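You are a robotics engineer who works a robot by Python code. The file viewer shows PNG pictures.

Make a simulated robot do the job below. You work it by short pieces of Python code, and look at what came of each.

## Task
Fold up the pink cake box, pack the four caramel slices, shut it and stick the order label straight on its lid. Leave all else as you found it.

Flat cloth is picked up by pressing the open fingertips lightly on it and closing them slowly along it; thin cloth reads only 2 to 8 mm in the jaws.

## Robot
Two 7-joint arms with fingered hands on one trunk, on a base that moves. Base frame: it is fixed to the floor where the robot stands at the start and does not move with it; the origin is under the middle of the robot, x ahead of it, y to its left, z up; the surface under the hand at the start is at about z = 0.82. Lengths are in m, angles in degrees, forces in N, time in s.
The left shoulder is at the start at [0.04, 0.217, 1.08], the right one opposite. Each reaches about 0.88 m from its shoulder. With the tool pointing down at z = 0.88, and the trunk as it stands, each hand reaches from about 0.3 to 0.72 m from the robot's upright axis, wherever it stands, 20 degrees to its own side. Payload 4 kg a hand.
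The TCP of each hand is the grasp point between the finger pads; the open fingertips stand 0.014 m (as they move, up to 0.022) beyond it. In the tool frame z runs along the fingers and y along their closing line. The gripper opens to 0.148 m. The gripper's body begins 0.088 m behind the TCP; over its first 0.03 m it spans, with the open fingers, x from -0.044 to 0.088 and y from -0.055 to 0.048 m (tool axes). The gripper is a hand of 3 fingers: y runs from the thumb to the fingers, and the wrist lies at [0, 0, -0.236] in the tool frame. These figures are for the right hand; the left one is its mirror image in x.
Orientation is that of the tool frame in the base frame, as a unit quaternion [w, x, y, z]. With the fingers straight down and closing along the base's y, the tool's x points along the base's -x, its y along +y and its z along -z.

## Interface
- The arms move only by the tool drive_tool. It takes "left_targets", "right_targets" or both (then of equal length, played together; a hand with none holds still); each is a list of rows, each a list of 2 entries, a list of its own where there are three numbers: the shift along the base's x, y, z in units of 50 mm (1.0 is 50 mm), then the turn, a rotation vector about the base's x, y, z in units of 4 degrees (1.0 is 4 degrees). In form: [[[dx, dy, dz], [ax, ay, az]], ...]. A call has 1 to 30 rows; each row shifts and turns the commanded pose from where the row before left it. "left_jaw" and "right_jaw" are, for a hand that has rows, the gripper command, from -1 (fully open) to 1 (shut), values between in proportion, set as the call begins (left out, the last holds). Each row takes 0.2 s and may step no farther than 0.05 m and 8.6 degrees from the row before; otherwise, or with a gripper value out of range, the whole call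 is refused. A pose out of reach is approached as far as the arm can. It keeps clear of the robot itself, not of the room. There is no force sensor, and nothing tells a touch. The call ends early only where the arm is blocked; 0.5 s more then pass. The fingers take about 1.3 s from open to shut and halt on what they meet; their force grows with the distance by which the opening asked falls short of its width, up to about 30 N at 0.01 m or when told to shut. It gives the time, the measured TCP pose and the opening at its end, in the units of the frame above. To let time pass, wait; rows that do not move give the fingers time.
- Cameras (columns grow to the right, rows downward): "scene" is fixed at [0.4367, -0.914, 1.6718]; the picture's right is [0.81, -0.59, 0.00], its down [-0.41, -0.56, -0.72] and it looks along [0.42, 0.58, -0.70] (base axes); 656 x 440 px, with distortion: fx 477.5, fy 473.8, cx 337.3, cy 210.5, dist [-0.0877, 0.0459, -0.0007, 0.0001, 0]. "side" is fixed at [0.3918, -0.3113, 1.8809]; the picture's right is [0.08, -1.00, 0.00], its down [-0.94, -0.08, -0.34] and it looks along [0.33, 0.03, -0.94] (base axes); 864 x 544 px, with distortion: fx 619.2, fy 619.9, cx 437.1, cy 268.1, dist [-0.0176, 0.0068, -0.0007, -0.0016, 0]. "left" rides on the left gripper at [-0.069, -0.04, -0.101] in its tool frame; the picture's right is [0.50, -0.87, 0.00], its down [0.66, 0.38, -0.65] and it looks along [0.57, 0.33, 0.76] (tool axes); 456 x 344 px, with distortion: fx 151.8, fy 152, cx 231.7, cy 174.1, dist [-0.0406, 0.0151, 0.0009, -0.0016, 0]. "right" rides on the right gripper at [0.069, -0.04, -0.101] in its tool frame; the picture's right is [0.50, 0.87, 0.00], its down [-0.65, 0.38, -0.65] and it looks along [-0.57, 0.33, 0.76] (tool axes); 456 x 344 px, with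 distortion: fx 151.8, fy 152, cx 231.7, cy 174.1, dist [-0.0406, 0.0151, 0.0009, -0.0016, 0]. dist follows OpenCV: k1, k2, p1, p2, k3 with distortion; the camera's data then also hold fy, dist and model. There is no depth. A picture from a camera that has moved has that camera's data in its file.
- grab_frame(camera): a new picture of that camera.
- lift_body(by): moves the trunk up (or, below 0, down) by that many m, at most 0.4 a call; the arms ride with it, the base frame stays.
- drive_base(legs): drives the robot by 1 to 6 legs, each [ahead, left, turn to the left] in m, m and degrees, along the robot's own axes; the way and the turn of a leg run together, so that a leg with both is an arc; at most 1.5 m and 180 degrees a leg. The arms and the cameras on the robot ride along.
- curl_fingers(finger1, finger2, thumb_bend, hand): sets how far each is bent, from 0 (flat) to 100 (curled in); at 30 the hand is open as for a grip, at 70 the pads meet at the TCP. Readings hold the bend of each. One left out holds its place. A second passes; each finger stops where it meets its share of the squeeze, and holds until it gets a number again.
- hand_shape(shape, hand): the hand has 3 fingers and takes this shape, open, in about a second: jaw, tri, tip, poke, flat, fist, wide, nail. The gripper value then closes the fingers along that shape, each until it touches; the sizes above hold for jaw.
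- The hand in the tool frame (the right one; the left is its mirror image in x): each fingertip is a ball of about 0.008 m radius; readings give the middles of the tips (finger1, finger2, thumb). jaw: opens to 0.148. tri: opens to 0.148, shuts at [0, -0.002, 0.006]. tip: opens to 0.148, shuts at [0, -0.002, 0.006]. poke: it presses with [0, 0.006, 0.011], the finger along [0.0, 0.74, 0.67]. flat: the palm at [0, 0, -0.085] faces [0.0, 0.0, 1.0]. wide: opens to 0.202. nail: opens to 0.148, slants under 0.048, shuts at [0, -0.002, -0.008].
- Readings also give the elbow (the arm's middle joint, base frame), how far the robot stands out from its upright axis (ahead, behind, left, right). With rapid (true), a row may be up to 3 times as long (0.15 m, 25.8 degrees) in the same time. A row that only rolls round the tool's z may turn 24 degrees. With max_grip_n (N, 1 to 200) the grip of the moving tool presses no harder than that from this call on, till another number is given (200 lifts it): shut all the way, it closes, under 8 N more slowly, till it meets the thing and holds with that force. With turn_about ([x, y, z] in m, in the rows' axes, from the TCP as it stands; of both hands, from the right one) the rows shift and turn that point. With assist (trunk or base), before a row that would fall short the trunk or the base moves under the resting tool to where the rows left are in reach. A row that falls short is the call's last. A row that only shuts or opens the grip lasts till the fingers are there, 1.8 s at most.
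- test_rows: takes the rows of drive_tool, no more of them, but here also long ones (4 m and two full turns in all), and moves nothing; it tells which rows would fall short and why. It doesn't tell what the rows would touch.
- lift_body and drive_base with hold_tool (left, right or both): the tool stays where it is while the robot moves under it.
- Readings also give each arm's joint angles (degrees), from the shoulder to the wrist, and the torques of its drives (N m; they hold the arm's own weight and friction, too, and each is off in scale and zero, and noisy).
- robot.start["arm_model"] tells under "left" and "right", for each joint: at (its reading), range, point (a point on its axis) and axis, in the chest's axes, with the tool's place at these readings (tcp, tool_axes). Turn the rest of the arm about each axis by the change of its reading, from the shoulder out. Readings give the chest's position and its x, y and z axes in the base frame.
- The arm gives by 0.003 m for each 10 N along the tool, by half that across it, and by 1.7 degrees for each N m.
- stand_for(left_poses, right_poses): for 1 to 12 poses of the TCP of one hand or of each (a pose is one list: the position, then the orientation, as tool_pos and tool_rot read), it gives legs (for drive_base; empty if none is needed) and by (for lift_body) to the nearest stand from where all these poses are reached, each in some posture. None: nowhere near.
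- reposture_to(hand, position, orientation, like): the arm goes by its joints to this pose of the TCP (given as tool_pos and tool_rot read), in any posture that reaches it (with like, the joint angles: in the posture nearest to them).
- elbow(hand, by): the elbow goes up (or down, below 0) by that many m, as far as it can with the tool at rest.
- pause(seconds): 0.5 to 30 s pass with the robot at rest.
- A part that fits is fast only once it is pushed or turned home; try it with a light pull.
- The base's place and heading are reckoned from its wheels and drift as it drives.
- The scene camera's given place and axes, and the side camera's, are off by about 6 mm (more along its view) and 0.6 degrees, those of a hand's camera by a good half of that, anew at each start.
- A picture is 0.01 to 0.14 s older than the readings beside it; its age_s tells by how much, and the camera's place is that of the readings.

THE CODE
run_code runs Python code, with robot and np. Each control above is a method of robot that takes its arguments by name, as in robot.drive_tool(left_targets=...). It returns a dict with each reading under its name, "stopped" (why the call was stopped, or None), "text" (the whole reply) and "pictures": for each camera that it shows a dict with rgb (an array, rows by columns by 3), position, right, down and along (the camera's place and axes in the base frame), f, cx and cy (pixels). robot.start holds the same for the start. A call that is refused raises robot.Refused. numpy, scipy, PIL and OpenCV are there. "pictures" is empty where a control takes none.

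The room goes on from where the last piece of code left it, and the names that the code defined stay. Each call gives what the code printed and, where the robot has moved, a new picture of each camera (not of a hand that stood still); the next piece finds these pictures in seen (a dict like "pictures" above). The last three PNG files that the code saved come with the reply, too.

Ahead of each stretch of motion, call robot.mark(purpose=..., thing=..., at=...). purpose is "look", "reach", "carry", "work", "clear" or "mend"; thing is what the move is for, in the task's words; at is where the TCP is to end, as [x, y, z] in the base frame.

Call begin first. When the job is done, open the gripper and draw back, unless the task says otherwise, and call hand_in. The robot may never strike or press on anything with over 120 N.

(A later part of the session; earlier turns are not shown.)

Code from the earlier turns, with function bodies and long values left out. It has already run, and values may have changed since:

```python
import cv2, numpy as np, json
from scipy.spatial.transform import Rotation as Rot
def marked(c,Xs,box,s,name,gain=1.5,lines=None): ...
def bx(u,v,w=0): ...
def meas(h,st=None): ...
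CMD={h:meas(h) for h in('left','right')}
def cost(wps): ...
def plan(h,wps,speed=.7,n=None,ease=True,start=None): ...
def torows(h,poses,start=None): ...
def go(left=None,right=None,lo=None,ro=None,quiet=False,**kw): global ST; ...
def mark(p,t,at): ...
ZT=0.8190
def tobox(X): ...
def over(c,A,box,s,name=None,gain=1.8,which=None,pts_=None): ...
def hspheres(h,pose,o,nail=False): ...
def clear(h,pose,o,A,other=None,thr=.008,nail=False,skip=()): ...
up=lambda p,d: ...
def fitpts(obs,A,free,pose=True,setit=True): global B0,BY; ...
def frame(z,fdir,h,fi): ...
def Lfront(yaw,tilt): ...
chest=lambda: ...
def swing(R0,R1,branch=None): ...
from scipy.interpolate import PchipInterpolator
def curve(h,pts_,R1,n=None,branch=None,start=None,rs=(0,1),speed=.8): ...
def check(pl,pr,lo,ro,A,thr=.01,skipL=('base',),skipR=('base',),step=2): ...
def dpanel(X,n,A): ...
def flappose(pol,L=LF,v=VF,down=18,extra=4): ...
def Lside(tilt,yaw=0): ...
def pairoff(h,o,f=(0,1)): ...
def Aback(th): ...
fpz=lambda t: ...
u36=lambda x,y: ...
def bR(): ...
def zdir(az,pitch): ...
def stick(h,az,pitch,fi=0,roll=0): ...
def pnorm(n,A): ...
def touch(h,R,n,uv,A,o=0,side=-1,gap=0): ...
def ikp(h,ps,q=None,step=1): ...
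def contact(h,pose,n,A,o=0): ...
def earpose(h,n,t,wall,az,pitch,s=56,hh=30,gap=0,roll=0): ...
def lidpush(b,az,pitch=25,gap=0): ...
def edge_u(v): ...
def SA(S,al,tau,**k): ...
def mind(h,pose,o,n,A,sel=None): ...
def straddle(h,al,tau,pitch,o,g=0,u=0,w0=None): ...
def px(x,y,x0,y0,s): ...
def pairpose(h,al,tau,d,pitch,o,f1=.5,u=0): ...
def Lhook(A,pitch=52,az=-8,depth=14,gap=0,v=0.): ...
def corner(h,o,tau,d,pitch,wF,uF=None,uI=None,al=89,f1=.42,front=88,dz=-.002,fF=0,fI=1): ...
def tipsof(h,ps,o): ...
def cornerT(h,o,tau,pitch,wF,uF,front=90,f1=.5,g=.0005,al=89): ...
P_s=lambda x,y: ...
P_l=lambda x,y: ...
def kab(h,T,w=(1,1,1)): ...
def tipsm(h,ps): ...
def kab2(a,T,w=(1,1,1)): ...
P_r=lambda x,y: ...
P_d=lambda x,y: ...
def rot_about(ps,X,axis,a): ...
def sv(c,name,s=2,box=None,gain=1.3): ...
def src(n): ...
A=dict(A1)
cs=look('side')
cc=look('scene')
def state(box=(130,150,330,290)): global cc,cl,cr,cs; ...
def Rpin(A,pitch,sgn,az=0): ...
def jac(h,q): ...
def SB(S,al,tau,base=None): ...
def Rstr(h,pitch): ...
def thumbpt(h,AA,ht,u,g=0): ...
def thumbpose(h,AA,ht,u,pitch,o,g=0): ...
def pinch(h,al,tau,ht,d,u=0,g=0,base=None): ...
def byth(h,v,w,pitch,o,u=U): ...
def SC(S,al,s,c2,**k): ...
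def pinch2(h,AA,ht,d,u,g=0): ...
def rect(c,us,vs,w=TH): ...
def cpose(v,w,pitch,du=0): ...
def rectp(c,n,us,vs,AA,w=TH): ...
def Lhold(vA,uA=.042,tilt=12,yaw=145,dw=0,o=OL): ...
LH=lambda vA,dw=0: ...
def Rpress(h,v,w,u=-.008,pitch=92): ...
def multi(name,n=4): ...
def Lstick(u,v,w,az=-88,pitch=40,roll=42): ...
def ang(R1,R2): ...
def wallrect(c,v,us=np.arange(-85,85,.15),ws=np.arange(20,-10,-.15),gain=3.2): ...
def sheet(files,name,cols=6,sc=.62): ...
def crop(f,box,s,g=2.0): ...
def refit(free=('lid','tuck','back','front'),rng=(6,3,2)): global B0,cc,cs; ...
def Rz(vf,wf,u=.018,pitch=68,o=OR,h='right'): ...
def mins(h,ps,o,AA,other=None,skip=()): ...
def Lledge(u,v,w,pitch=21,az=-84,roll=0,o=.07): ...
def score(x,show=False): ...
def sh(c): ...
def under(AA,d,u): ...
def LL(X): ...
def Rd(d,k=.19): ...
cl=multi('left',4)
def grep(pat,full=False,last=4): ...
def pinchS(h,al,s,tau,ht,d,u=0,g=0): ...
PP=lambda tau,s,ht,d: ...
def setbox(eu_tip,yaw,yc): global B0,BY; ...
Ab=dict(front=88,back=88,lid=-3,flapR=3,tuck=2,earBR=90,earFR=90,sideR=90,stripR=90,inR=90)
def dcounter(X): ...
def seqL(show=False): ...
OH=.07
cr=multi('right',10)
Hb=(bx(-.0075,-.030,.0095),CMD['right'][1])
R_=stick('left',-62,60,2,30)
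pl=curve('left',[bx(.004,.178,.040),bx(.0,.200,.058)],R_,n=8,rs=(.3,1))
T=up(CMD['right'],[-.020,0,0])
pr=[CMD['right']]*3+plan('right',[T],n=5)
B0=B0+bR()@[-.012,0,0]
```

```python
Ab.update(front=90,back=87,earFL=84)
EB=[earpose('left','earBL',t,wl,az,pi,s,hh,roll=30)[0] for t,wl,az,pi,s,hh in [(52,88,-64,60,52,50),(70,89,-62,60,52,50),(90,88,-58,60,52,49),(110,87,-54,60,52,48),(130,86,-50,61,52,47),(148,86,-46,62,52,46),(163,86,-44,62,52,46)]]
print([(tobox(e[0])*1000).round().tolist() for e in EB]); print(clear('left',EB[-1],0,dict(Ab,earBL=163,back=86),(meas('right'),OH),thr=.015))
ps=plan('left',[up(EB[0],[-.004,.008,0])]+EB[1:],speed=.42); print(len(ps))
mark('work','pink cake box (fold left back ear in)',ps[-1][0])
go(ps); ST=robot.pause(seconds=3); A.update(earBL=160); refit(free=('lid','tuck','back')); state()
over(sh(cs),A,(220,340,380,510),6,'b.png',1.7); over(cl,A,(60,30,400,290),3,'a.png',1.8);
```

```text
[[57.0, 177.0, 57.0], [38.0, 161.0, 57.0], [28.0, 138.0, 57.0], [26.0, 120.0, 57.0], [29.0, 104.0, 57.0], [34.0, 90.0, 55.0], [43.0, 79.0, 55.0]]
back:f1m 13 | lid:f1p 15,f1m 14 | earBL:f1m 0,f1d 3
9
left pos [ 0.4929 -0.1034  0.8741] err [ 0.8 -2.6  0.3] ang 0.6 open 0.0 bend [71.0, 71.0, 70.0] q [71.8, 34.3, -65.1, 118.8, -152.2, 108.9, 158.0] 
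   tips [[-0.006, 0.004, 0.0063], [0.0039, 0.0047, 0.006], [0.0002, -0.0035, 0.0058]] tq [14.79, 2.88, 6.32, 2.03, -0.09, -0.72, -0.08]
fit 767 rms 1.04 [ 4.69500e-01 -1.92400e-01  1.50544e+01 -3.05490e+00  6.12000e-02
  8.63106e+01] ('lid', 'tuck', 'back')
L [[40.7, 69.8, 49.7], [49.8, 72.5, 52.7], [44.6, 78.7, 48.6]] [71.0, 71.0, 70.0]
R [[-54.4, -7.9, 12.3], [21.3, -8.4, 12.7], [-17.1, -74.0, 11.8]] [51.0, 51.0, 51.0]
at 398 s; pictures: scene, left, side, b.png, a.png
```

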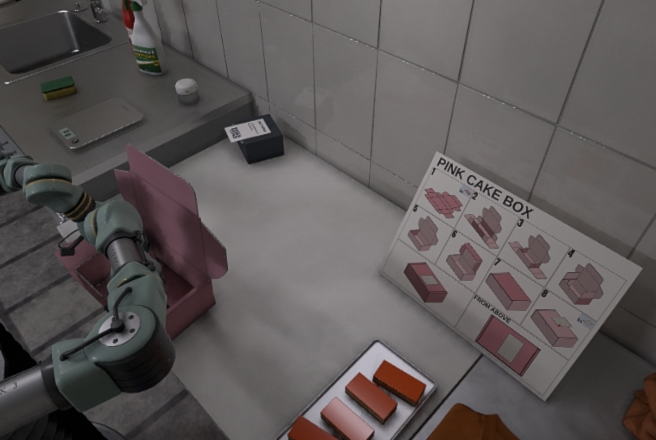

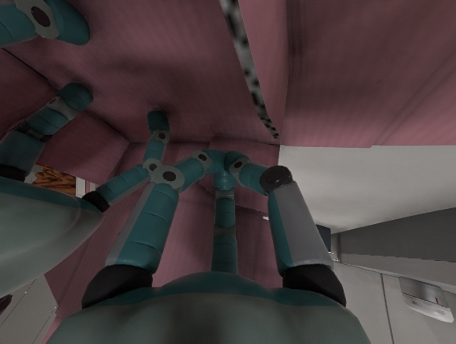

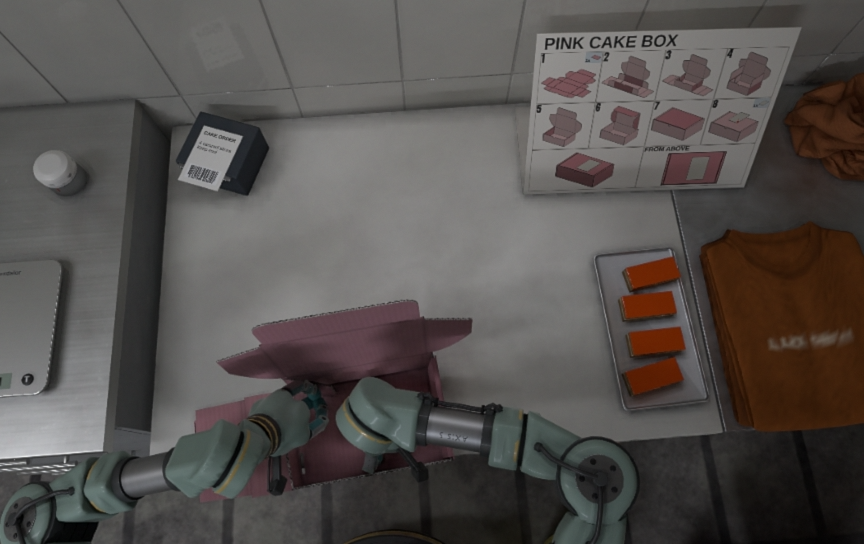

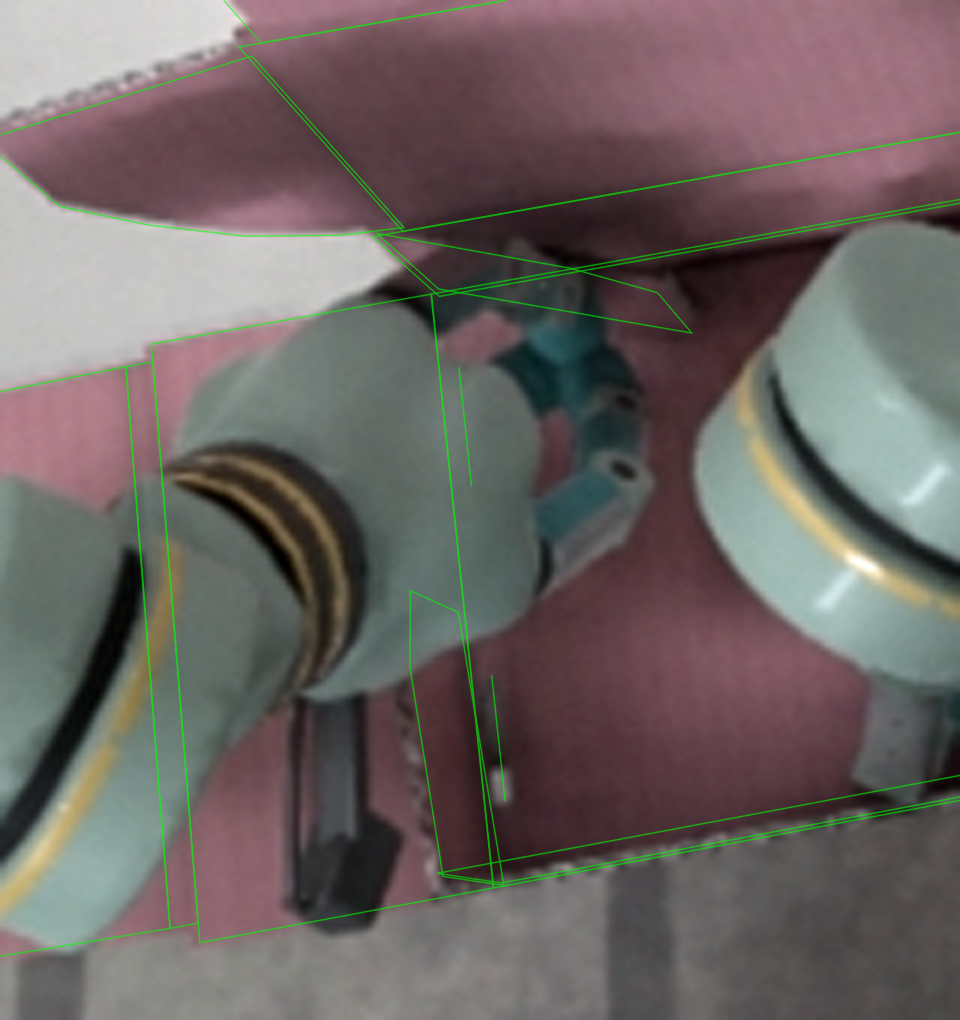

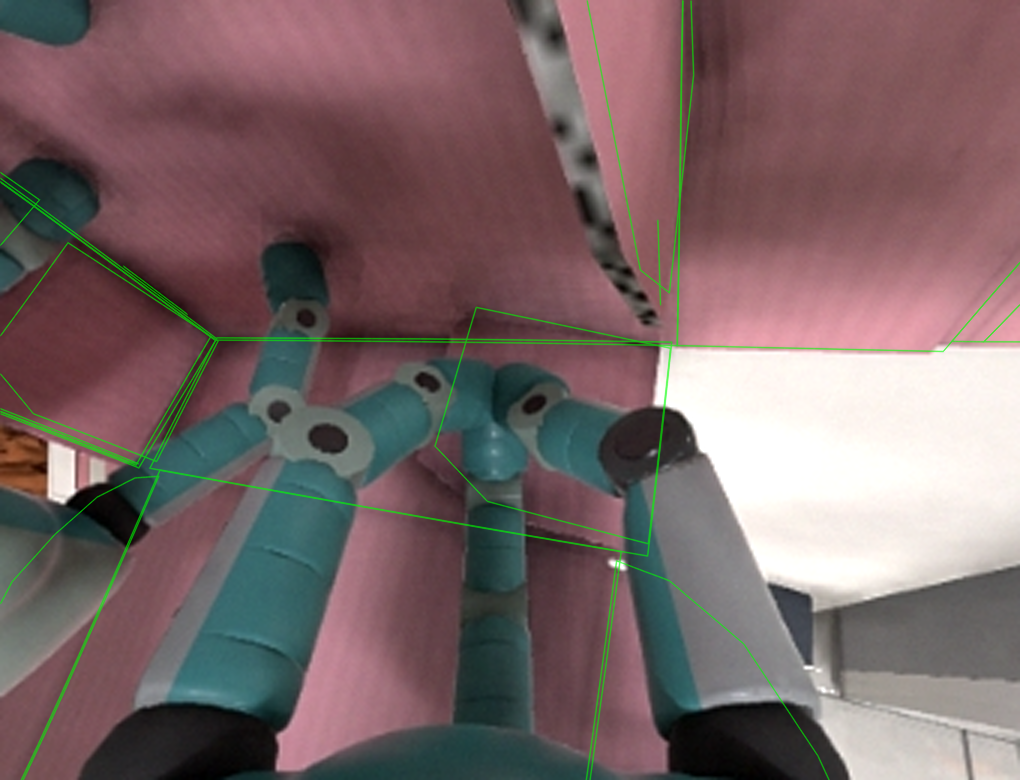

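```python
Ab.update(earBL=90,earFL=86,back=86.5,front=90)
def SL(al,tau,s=None): s=tau/2 if s is None else s; return dict(Ab,sideL=al,stripL=s,inL=tau-s)
A0=SL(0,0)
U0=touch('left',stick('left',-49,12,2),'inL',(-61,266),A0,gap=.004); print(tobox(U0[0]),contact('left',U0,'inL',A0),clear('left',U0,0,A0,thr=.014))
zh=zdir(-49,0)
pl=curve('left',[bx(.030,.100,.058),bx(.022,.140,.066),bx(.0,.20,.088),bx(-.06,.275,.075),bx(-.100,.308,.030),U0[0]-.042*zh+[0,0,.002],U0[0]-.018*zh+[0,0,-.002],U0[0]],U0[1],speed=.75,rs=(.2,.72))
print(len(pl))
for i,p_ in enumerate(pl):
    X,r,l=hspheres('left',p_,0); print(i,(tobox(p_[0])*1000).round(),clear('left',p_,0,dict(A0,earBL=[160,145,125,100,90][min(i,4)]),(meas('right'),OH),thr=.008),'cnt %.0f'%((dcounter(X)-r).min()*1000))
print([q for q,e in ikp('left',pl)][::4]); print(robot.test_rows(left_targets=torows('left',pl))['text'][:300])
```

```text
[-0.06485034  0.2704293  -0.02549413] ('f1m', array([-53., 289.])) inL:f0m 7,f0d 8,f1m 4,f1d 7 | table:f1m 9,f1d 10
18
0 [36. 88. 56.] earBL:f1m 6 cnt 245
1 [31. 99. 58.] earBL:f1m 6 cnt 236
2 [ 27. 113.  60.] earBL:f1m 6,f1d 8 cnt 223
3 [ 24. 133.  64.] earBL:f0m 6,f0d 5 cnt 203
4 [ 18. 154.  71.]  cnt 178
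5 [ 10. 178.  83.]  cnt 154
6 [ -2. 203.  88.]  cnt 128
7 [-21. 231.  86.]  cnt 104
8 [-44. 259.  80.]  cnt 94
9 [-65. 280.  72.]  cnt 90
10 [-87. 298.  55.]  cnt 82
11 [-100.  308.   33.]  cnt 83
12 [-99. 307.   6.]  cnt 82
13 [-95. 304. -19.]  cnt 81
14 [-88. 298. -26.]  cnt 80
15 [-78. 286. -27.]  cnt 79
16 [-71. 277. -27.]  cnt 78
17 [-65. 270. -25.] inL:f0m 7,f0d 8,f1m 4,f1d 7 cnt 78
[array([  71.,   36.,  -64.,  120., -151.,  109.,  157.]), array([  63.,   49.,  -54.,  131., -148.,  102.,  161.]), array([  -6.,   67.,    9.,  142., -133.,   64.,  166.]), array([-38.,  36.,  29., 133., -92.,  46., 114.]), array([-31.,  35.,  18., 129., -99.,  43., 116.])]
left hand would fall short: row 9, 10, 11 (row 9: joint 4, 7 at its end (1 is at the shoulder); short by 0.035 m and 6.0 degrees; another posture of the arm reaches the last pose; with assist the robot looks for a place from which the rows are in reach)
left fingertips at the last pose, as now bent
at 398 s; pictures: scene, side
```

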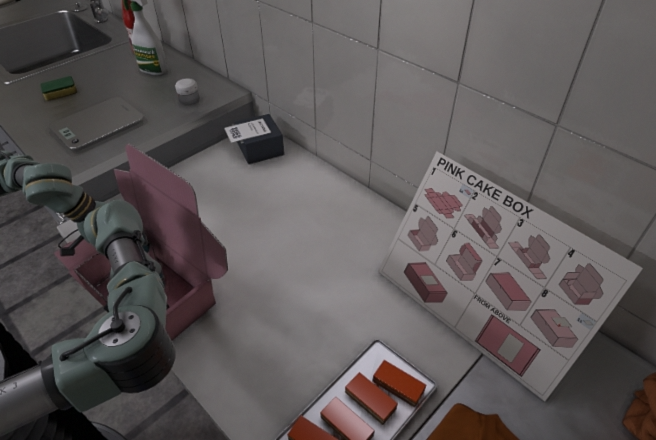

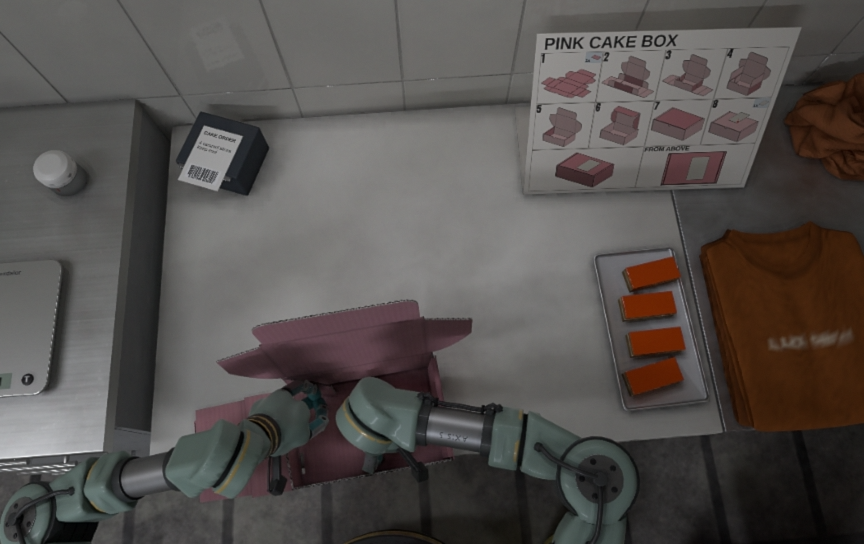

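```python
def path2(h,pts,Rs,n,start=None):
    """smooth path through poses"""
    from scipy.spatial.transform import RotationSpline
    p0,R0=start or CMD[h]; P=np.vstack([p0]+list(pts)); RR=[R0]+list(Rs)
    c=np.r_[0,np.cumsum([cost([(P[i],RR[i]),(P[i+1],RR[i+1])])**.8+1e-3 for i in range(len(RR)-1)])]; c/=c[-1]
    f=PchipInterpolator(c,P); g=RotationSpline(c,Rot.from_matrix(RR))
    s=np.arange(1,n+1)/n; s2=.65*s+.35*(.5-.5*np.cos(np.pi*s)); ps=[(f(t),g(t).as_matrix()) for t in s2]
    w=[(p0,R0)]+ps; m=max(cost(w[i:i+2]) for i in range(n))
    if m>.99: print('too fast',round(m,2))
    return ps
U0=touch('left',stick('left',-54,12,2),'inL',(-61,264),A0,gap=.004); print(tobox(U0[0]),contact('left',U0,'inL',A0),clear('left',U0,0,A0,thr=.014))
zh=zdir(-54,0); SK=lambda az,pi,ro=0: stick('left',az,pi,2,ro)
pl=path2('left',[bx(.028,.108,.060),bx(.016,.165,.074),bx(-.035,.245,.078),bx(-.095,.305,.040),U0[0]-.042*zh+[0,0,.003],U0[0]],[SK(-52,60,30),SK(-64,52,26),SK(-74,36,16),SK(-68,19,6),SK(-57,12,0),U0[1]],19)
for i,p_ in enumerate(pl):
    X,r,l=hspheres('left',p_,0); print(i,(tobox(p_[0])*1000).round(),clear('left',p_,0,dict(A0,earBL=[160,145,125,100,90][min(i,4)]),(meas('right'),OH),thr=.008),'cnt %.0f'%((dcounter(X)-r).min()*1000))
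LIFT=[up(U0,[0,-.002,.016])]
for al,tau,az,pi,u,d in [(6,14,-55,12,-58,55),(16,20,-60,12,-53,55),(30,22,-68,14,-42,54),(45,22,-78,18,-23,52),(62,23,-88,24,-4,50)]:
    AA=SL(al,tau); ps=touch('left',stick('left',az,pi,2),'inL',(u,208+d),AA); LIFT.append(ps); X,r,l=hspheres('left',ps,0)
    print(al,tau,tobox(ps[0]).round(3),contact('left',ps,'inL',AA),clear('left',ps,0,AA,(meas('right'),OH),thr=.012,skip=('inL',)),'cnt %.0f'%((dcounter(X)-r).min()*1000))
print([q for q,e in ikp('left',pl)][::3]); print(robot.test_rows(left_targets=torows('left',pl+plan('left',LIFT,n=11,start=U0)))['text'][:300])
```

```text
[-0.06444964  0.26874803 -0.02643163] ('f1m', array([-51., 286.])) inL:f0m 8,f0d 9,f1m 4,f1d 8 | table:f1m 7,f1d 9
0 [37. 88. 56.] earBL:f1m 5,f1d 8 cnt 241
1 [32. 98. 58.] earBL:f1m 4,f1d 6 cnt 229
2 [ 27. 111.  61.] earBL:f1m 4,f1d 5 cnt 213
3 [ 23. 129.  66.] earFL:f0m 7 | earBL:f0d 4,f1m 6,f1d 4 cnt 192
4 [ 20. 151.  72.]  cnt 167
5 [ 13. 173.  75.]  cnt 139
6 [ -1. 198.  76.]  cnt 111
7 [-18. 223.  78.]  cnt 82
8 [-35. 245.  78.]  cnt 59
9 [-53. 265.  74.]  cnt 50
10 [-73. 285.  65.]  cnt 58
11 [-89. 300.  53.]  cnt 63
12 [-95. 305.  40.]  cnt 66
13 [-94. 305.  20.]  cnt 68
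14 [-93. 304.  -4.]  cnt 70
15 [-90. 303. -20.]  cnt 71
16 [-86. 300. -25.]  cnt 71
17 [-76. 285. -26.]  cnt 71
18 [-64. 269. -26.] inL:f0m 8,f1m 4 | table:f1m 7 cnt 70
6 14 [-0.061  0.271  0.011] ('f0d', array([-76., 264.]))  cnt 65
16 20 [-0.056  0.266  0.042] ('f0m', array([-77., 271.]))  cnt 54
30 22 [-0.044  0.248  0.078] ('f0m', array([-66., 276.]))  cnt 52
45 22 [-0.024  0.22   0.107] ('f0d', array([-30., 262.]))  cnt 48
62 23 [-0.004  0.182  0.129] ('f0d', array([-11., 261.]))  cnt 81
[array([  71.,   36.,  -64.,  119., -149.,  107.,  155.]), array([  66.,   46.,  -57.,  124., -139.,   98.,  145.]), array([  49.,   63.,  -41.,  127., -116.,   77.,  131.]), array([ 10.,  89., -23., 128., -65.,  37., 105.]), array([ 35.,  99., -75., 128.,   9.,  29.,  30.]), array([ 39.,  90., -96., 124.,  45.,  37., -13.]), array([ 40.,  84., -95., 126.,  68.,  33., -32.])]
every row is in reach
left fingertips at the last pose, as now bent (base frame): [[0.418, -0.024, 0.95], [0.428, -0.021, 0.951], [0.423, -0.019, 0.943]]
at 398 s; pictures: scene, side
```

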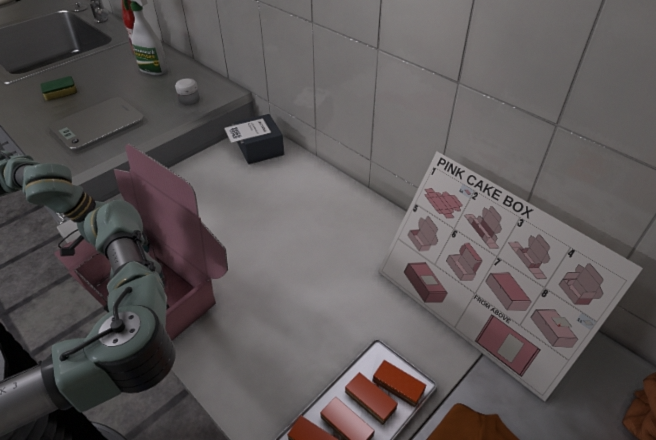

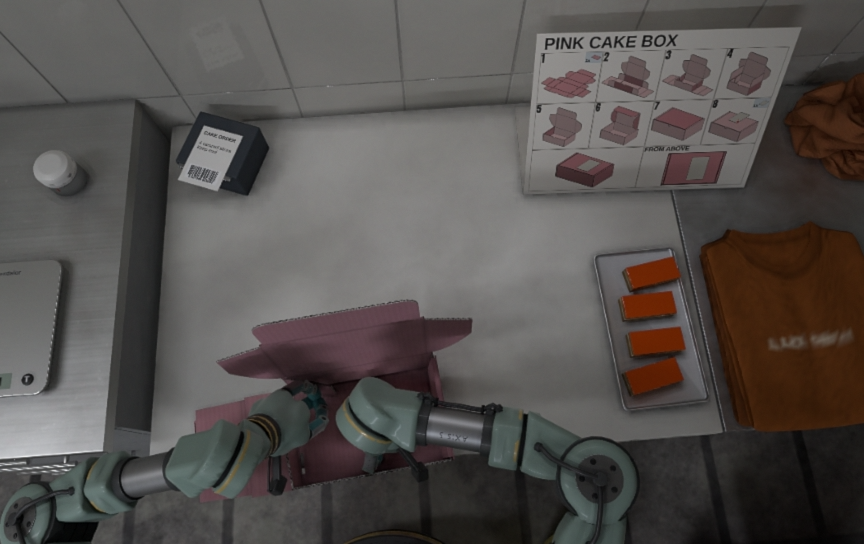

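```python
mark('reach','pink cake box (left side panel)',U0[0])
go(pl[:8]); A.update(earBL=90,earFL=86); refit(free=('lid','tuck','back')); state()
over(sh(multi('side',4)),A,(220,340,380,510),6,'b.png',1.7); over(cl,A,(0,30,340,290),3,'a.png',1.8);
```

```text
left pos [0.3993 0.0216 0.8973] err [2.5 0.  0.8] ang 0.3 open 0.0 bend [71.0, 71.0, 70.0] q [39.2, 70.7, -34.7, 127.8, -104.2, 65.8, 127.2] 
   tips [[-0.006, 0.004, 0.0063], [0.0039, 0.0047, 0.006], [0.0002, -0.0035, 0.0058]] tq [7.88, 10.11, 6.02, 2.08, 0.48, -0.72, -0.06]
fit 757 rms 0.96 [ 0.4694 -0.1921 15.0772 -4.4222  0.8699 87.1398] ('lid', 'tuck', 'back')
L [[-19.8, 214.0, 75.5], [-10.4, 214.5, 78.7], [-13.0, 220.0, 72.0]] [71.0, 71.0, 70.0]
R [[-54.5, -7.9, 12.1], [21.2, -9.9, 12.1], [-17.2, -74.0, 11.8]] [51.0, 51.0, 51.0]
at 401 s; pictures: scene, left, side, b.png, a.png
```

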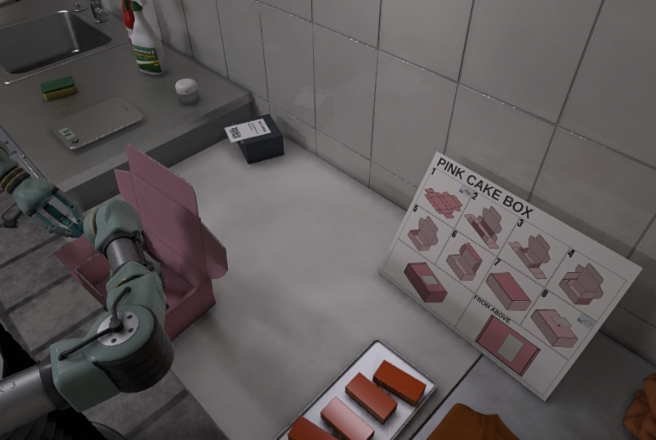

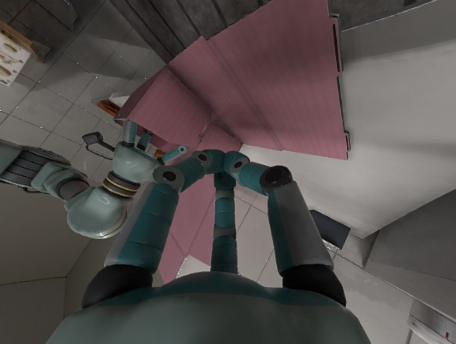

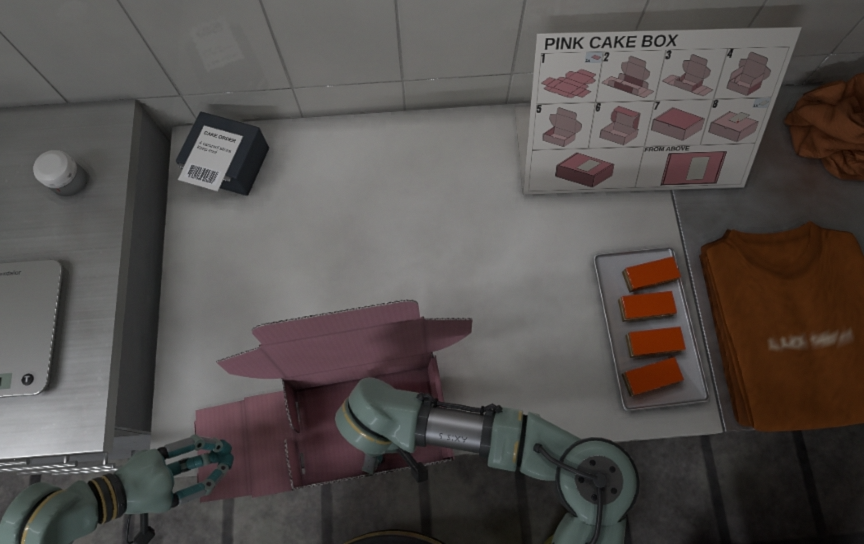

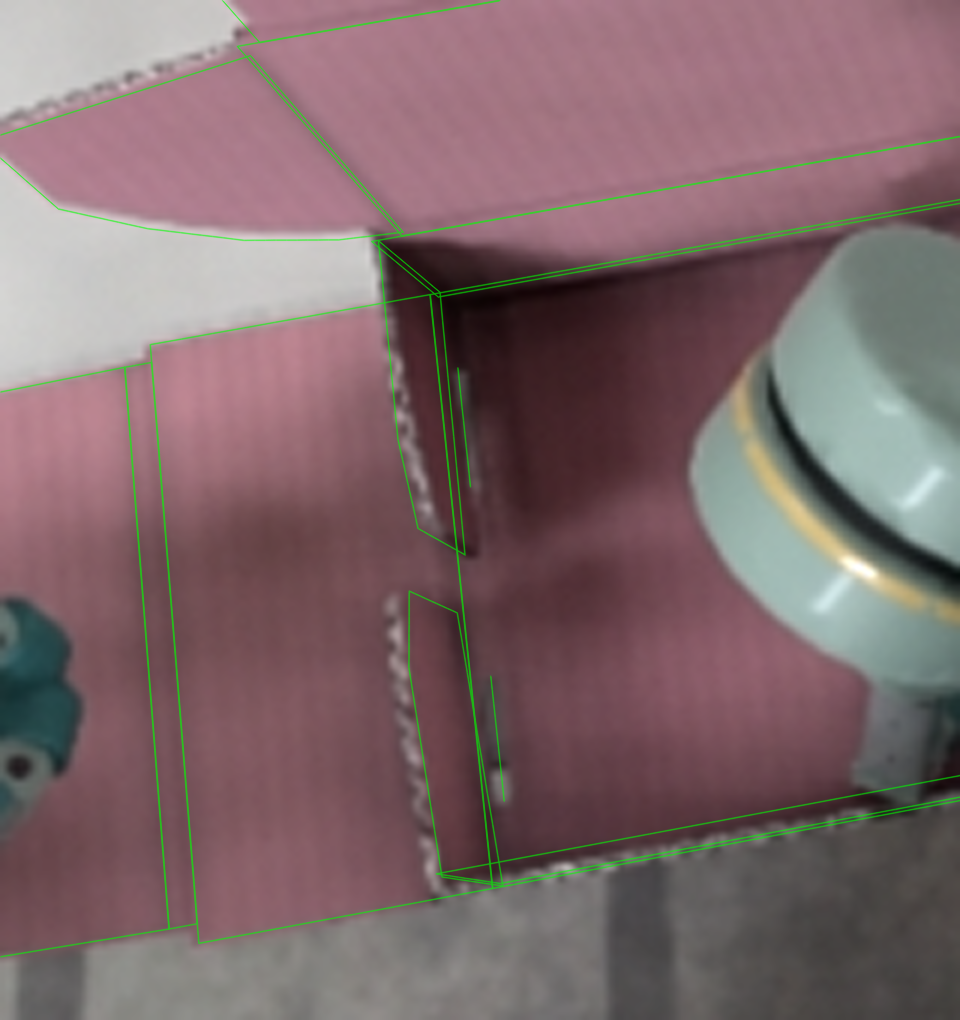

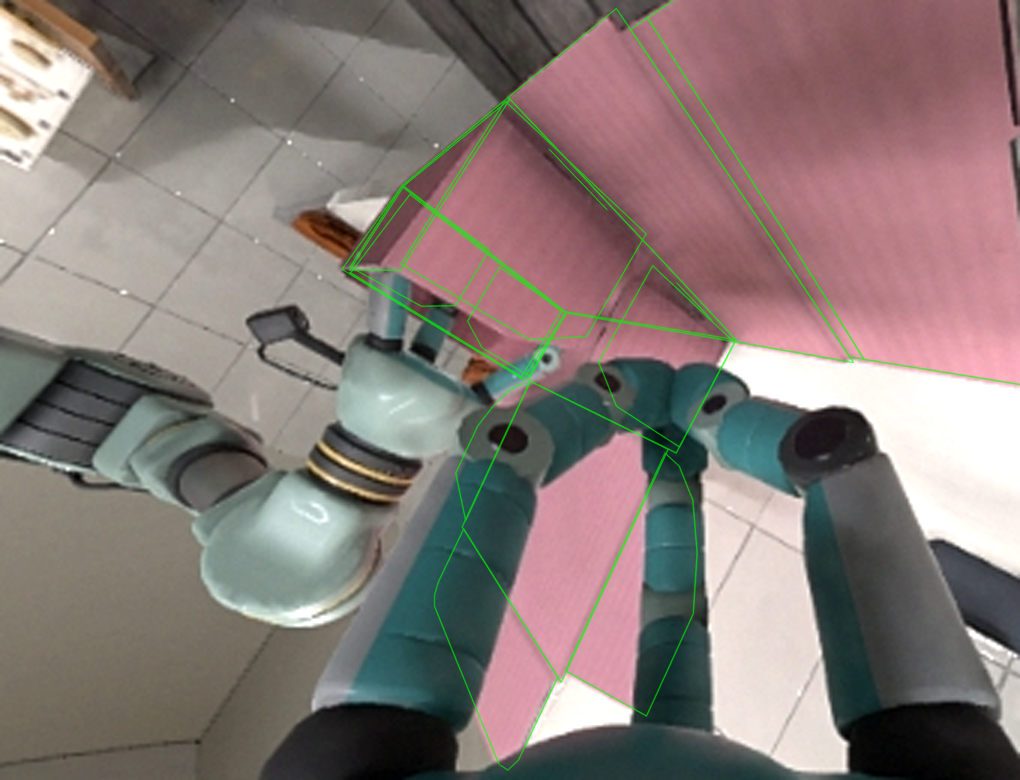

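```python
Ab.update(earBL=93,earFL=83,back=87,front=90); A.update(earBL=93,earFL=83,front=90)
rest=pl[8:]; go(rest); refit(free=('lid','tuck','back')); state()
over(cl,A,(0,0,456,344),2.5,'a.png',1.8); over(sh(cs),A,(120,340,380,540),4,'b.png',1.7);
```

```text
left pos [0.3412 0.0526 0.7933] err [ 1.7 -1.3  0.7] ang 0.2 open 0.0 bend [71.0, 71.0, 70.0] q [38.9, 84.1, -93.6, 126.4, 68.5, 32.7, -32.6] 
   tips [[-0.006, 0.004, 0.0063], [0.0039, 0.0047, 0.006], [0.0002, -0.0035, 0.0058]] tq [3.81, 12.14, 3.99, 4.69, 0.21, 0.44, -0.07]
fit 745 rms 0.98 [ 0.4698 -0.1919 15.0972 -4.1683  0.5795 87.1049] ('lid', 'tuck', 'back')
L [[-64.1, 257.5, -23.1], [-56.1, 263.4, -22.4], [-60.2, 262.8, -30.3]] [71.0, 71.0, 70.0]
R [[-55.3, -7.6, 13.4], [18.8, -9.4, 13.2], [-19.6, -73.5, 13.1]] [51.0, 51.0, 51.0]
at 404 s; pictures: scene, left, side, a.png, b.png
```

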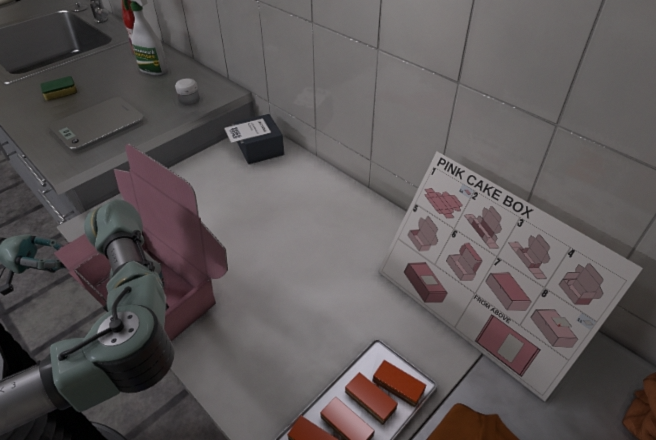

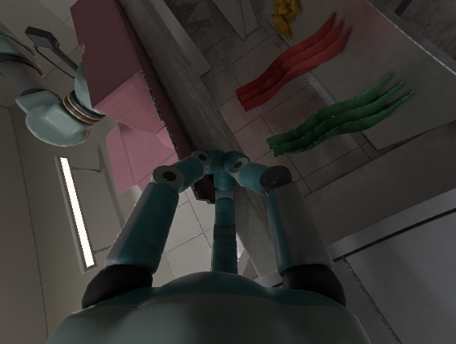

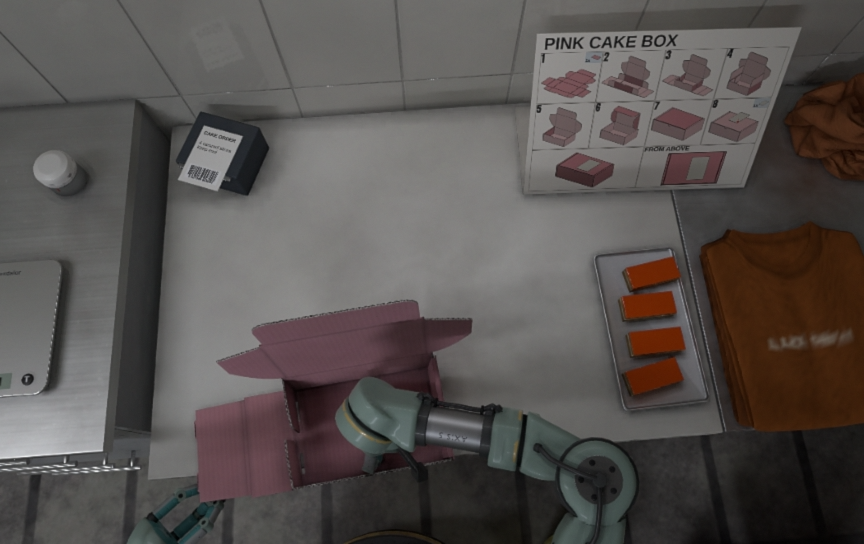

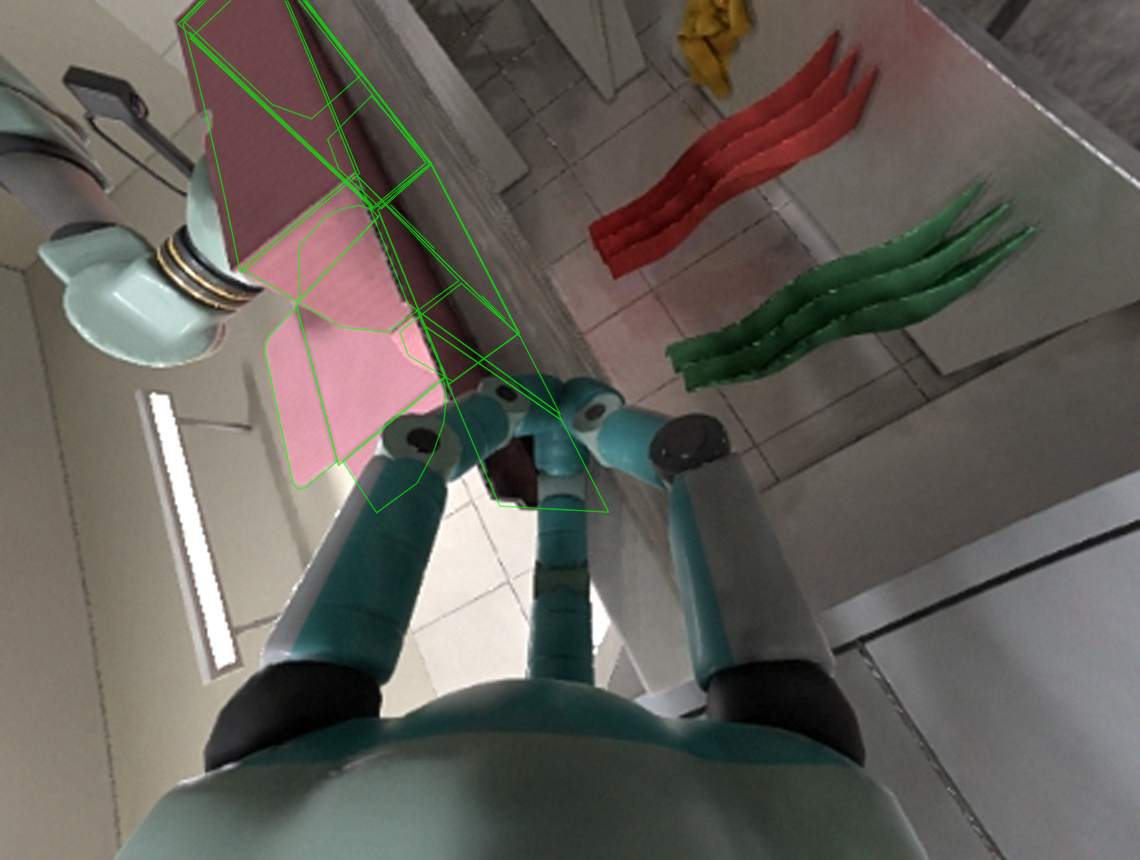

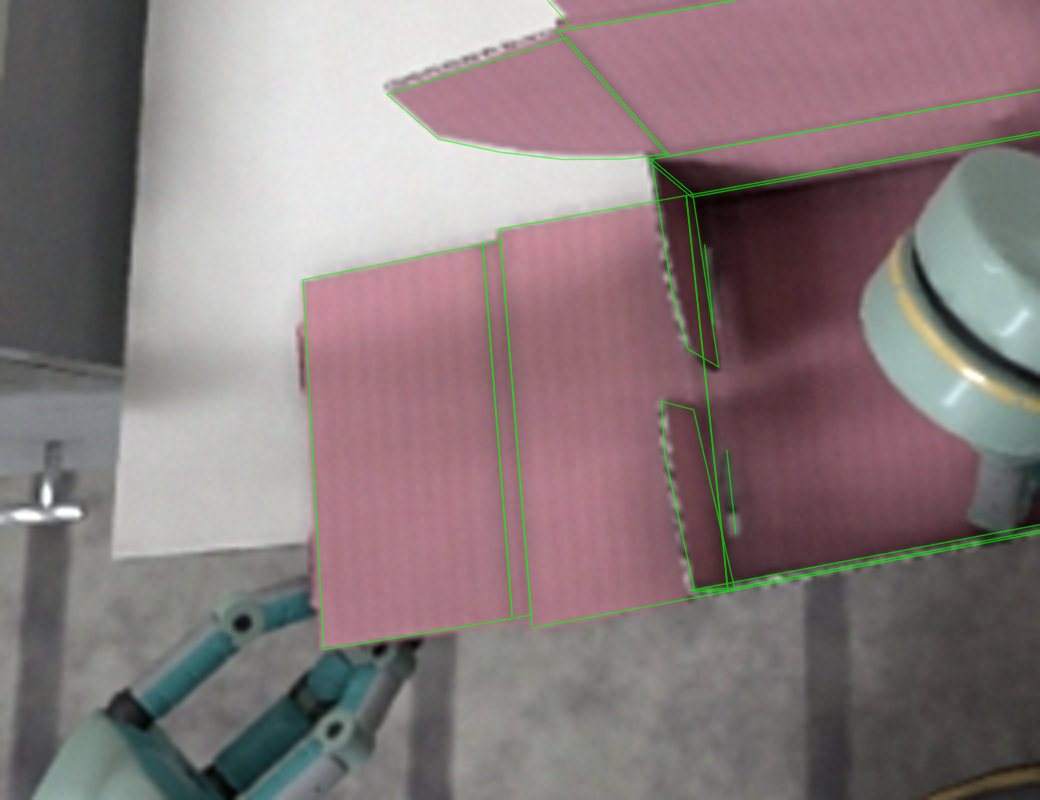

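```python
state()
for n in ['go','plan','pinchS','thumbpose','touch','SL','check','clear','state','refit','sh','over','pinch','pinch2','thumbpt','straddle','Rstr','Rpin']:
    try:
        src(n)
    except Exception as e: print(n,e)
print(len(LIFT)); print(Ab)
```

```text
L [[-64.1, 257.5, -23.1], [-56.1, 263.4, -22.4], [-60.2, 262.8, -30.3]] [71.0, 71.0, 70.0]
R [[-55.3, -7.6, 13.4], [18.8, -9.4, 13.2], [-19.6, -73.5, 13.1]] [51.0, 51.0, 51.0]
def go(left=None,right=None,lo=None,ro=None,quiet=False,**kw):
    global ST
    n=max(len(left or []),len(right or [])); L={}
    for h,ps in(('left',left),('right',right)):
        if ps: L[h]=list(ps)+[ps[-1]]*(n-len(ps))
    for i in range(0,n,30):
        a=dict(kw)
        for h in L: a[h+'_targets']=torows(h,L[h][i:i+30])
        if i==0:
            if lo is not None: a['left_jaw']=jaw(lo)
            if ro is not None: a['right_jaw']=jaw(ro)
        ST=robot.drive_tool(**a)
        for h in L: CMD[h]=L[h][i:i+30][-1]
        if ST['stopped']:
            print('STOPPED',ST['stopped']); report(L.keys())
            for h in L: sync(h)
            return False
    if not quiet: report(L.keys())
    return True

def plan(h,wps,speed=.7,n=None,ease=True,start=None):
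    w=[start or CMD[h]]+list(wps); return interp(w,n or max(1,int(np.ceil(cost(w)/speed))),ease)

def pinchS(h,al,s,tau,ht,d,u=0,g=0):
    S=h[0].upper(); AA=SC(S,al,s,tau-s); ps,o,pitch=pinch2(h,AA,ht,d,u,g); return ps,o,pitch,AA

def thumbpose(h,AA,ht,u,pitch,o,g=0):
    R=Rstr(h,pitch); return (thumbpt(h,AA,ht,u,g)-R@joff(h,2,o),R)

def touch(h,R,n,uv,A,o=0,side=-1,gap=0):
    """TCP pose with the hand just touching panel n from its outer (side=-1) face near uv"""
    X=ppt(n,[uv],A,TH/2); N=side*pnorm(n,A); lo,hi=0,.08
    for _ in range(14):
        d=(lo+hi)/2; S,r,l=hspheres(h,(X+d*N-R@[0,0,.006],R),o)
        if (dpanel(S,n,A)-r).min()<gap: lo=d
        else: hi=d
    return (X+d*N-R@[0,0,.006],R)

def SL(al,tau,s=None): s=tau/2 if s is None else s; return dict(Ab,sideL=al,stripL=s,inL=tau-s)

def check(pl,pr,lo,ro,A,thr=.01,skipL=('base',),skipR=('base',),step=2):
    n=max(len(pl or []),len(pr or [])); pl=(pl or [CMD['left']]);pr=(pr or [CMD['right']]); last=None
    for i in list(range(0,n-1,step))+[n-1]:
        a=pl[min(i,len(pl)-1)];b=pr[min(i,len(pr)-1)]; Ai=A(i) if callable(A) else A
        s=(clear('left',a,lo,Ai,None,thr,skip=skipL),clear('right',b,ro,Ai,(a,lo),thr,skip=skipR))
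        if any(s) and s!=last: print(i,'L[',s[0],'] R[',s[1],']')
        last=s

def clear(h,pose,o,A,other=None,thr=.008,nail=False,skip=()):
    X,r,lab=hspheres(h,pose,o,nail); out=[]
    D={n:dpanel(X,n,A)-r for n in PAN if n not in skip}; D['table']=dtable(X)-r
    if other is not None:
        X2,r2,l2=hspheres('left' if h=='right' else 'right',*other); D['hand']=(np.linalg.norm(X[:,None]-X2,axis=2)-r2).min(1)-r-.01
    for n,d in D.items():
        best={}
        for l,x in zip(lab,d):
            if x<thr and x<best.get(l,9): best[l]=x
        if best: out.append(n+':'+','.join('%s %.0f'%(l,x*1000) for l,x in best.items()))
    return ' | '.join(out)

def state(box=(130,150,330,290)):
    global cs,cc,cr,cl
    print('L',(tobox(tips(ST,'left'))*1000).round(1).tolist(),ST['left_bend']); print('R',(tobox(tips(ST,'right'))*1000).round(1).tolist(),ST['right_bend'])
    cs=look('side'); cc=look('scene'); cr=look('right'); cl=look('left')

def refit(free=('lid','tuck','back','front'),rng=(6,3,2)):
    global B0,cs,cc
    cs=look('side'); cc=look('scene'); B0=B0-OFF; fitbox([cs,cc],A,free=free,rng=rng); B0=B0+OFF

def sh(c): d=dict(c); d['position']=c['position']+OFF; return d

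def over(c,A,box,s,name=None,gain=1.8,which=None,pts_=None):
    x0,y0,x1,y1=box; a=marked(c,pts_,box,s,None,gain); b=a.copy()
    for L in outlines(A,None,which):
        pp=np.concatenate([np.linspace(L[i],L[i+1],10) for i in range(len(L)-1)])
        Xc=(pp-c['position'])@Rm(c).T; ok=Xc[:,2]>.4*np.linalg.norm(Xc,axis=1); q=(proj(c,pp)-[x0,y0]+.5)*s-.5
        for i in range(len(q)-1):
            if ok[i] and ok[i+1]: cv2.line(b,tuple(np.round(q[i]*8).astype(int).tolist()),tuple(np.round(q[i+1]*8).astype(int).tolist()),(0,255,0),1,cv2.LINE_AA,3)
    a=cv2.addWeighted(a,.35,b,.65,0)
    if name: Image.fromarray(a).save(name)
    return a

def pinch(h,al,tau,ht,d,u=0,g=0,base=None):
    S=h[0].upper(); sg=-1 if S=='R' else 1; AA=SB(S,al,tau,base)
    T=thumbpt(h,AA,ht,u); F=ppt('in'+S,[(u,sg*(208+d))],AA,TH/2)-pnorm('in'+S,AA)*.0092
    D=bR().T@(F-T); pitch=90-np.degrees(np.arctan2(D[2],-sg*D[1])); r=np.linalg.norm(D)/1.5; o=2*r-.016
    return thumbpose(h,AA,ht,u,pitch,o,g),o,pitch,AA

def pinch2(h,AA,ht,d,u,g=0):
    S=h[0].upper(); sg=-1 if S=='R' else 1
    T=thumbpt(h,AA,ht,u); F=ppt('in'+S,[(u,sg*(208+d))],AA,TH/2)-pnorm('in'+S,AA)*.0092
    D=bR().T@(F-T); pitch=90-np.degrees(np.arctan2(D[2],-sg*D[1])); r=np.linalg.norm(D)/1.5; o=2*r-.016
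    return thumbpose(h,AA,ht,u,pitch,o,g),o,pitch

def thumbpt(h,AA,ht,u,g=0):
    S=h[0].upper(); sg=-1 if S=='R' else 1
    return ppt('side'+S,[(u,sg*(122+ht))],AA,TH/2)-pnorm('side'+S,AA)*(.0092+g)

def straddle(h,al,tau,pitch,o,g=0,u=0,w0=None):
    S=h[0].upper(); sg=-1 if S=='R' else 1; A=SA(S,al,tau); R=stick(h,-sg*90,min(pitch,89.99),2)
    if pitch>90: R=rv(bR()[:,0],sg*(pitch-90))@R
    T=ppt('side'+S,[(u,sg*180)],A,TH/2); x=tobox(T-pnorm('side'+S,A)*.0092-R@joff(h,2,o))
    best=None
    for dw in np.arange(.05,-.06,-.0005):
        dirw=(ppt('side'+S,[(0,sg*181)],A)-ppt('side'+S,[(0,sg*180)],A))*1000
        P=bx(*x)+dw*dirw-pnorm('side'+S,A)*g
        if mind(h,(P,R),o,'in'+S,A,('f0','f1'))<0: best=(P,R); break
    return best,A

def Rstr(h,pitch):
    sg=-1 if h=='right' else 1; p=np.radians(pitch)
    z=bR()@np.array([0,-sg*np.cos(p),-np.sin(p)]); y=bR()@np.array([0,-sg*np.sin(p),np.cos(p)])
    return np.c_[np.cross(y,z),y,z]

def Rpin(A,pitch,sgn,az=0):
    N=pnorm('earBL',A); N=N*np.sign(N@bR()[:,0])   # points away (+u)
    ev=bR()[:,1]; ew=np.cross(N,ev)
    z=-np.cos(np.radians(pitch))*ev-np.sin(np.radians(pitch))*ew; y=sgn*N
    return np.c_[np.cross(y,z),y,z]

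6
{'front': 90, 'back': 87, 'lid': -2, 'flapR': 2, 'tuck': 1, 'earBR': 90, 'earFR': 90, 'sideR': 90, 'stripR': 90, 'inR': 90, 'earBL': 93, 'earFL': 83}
at 404 s; pictures: none, as the robot has not moved
```

```python
A0=SL(0,0)
over(sh(cs),A0,(150,100,500,400),3,'a.png')
over(sh(cc),A0,(80,100,400,330),3,'b.png')
for p in [U0]+list(LIFT): print((tobox(p[0])*1000).round(1), (bR().T@p[1][:,2]).round(2),(bR().T@p[1][:,1]).round(2))
print(grep('LIFT=',True,1))
```

```text
[-64.6 268.4 -26.4] [ 0.57 -0.79 -0.21] [ 0.12 -0.17  0.98]
[-64.6 266.4 -10.4] [ 0.57 -0.79 -0.21] [ 0.12 -0.17  0.98]
[-61.5 270.6  11.4] [ 0.56 -0.8  -0.21] [ 0.12 -0.17  0.98]
[-56.1 266.1  41.9] [ 0.49 -0.85 -0.21] [ 0.1  -0.18  0.98]
[-44.4 247.6  78.3] [ 0.36 -0.9  -0.24] [ 0.09 -0.22  0.97]
[-24.4 219.3 107.2] [ 0.2  -0.93 -0.31] [ 0.06 -0.3   0.95]
[ -4.4 181.7 128.7] [ 0.03 -0.91 -0.41] [ 0.01 -0.41  0.91]
['code91', 'code98', 'code270', 'code274']
##### code274
A0=SL(0,0)
over(sh(cs),A0,(150,100,500,400),3,'a.png')
over(sh(cc),A0,(80,100,400,330),3,'b.png')
for p in [U0]+list(LIFT): print((tobox(p[0])*1000).round(1), (bR().T@p[1][:,2]).round(2),(bR().T@p[1][:,1]).round(2))
print(grep('LIFT=',True,1))
None
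at 404 s; pictures: a.png, b.png
```

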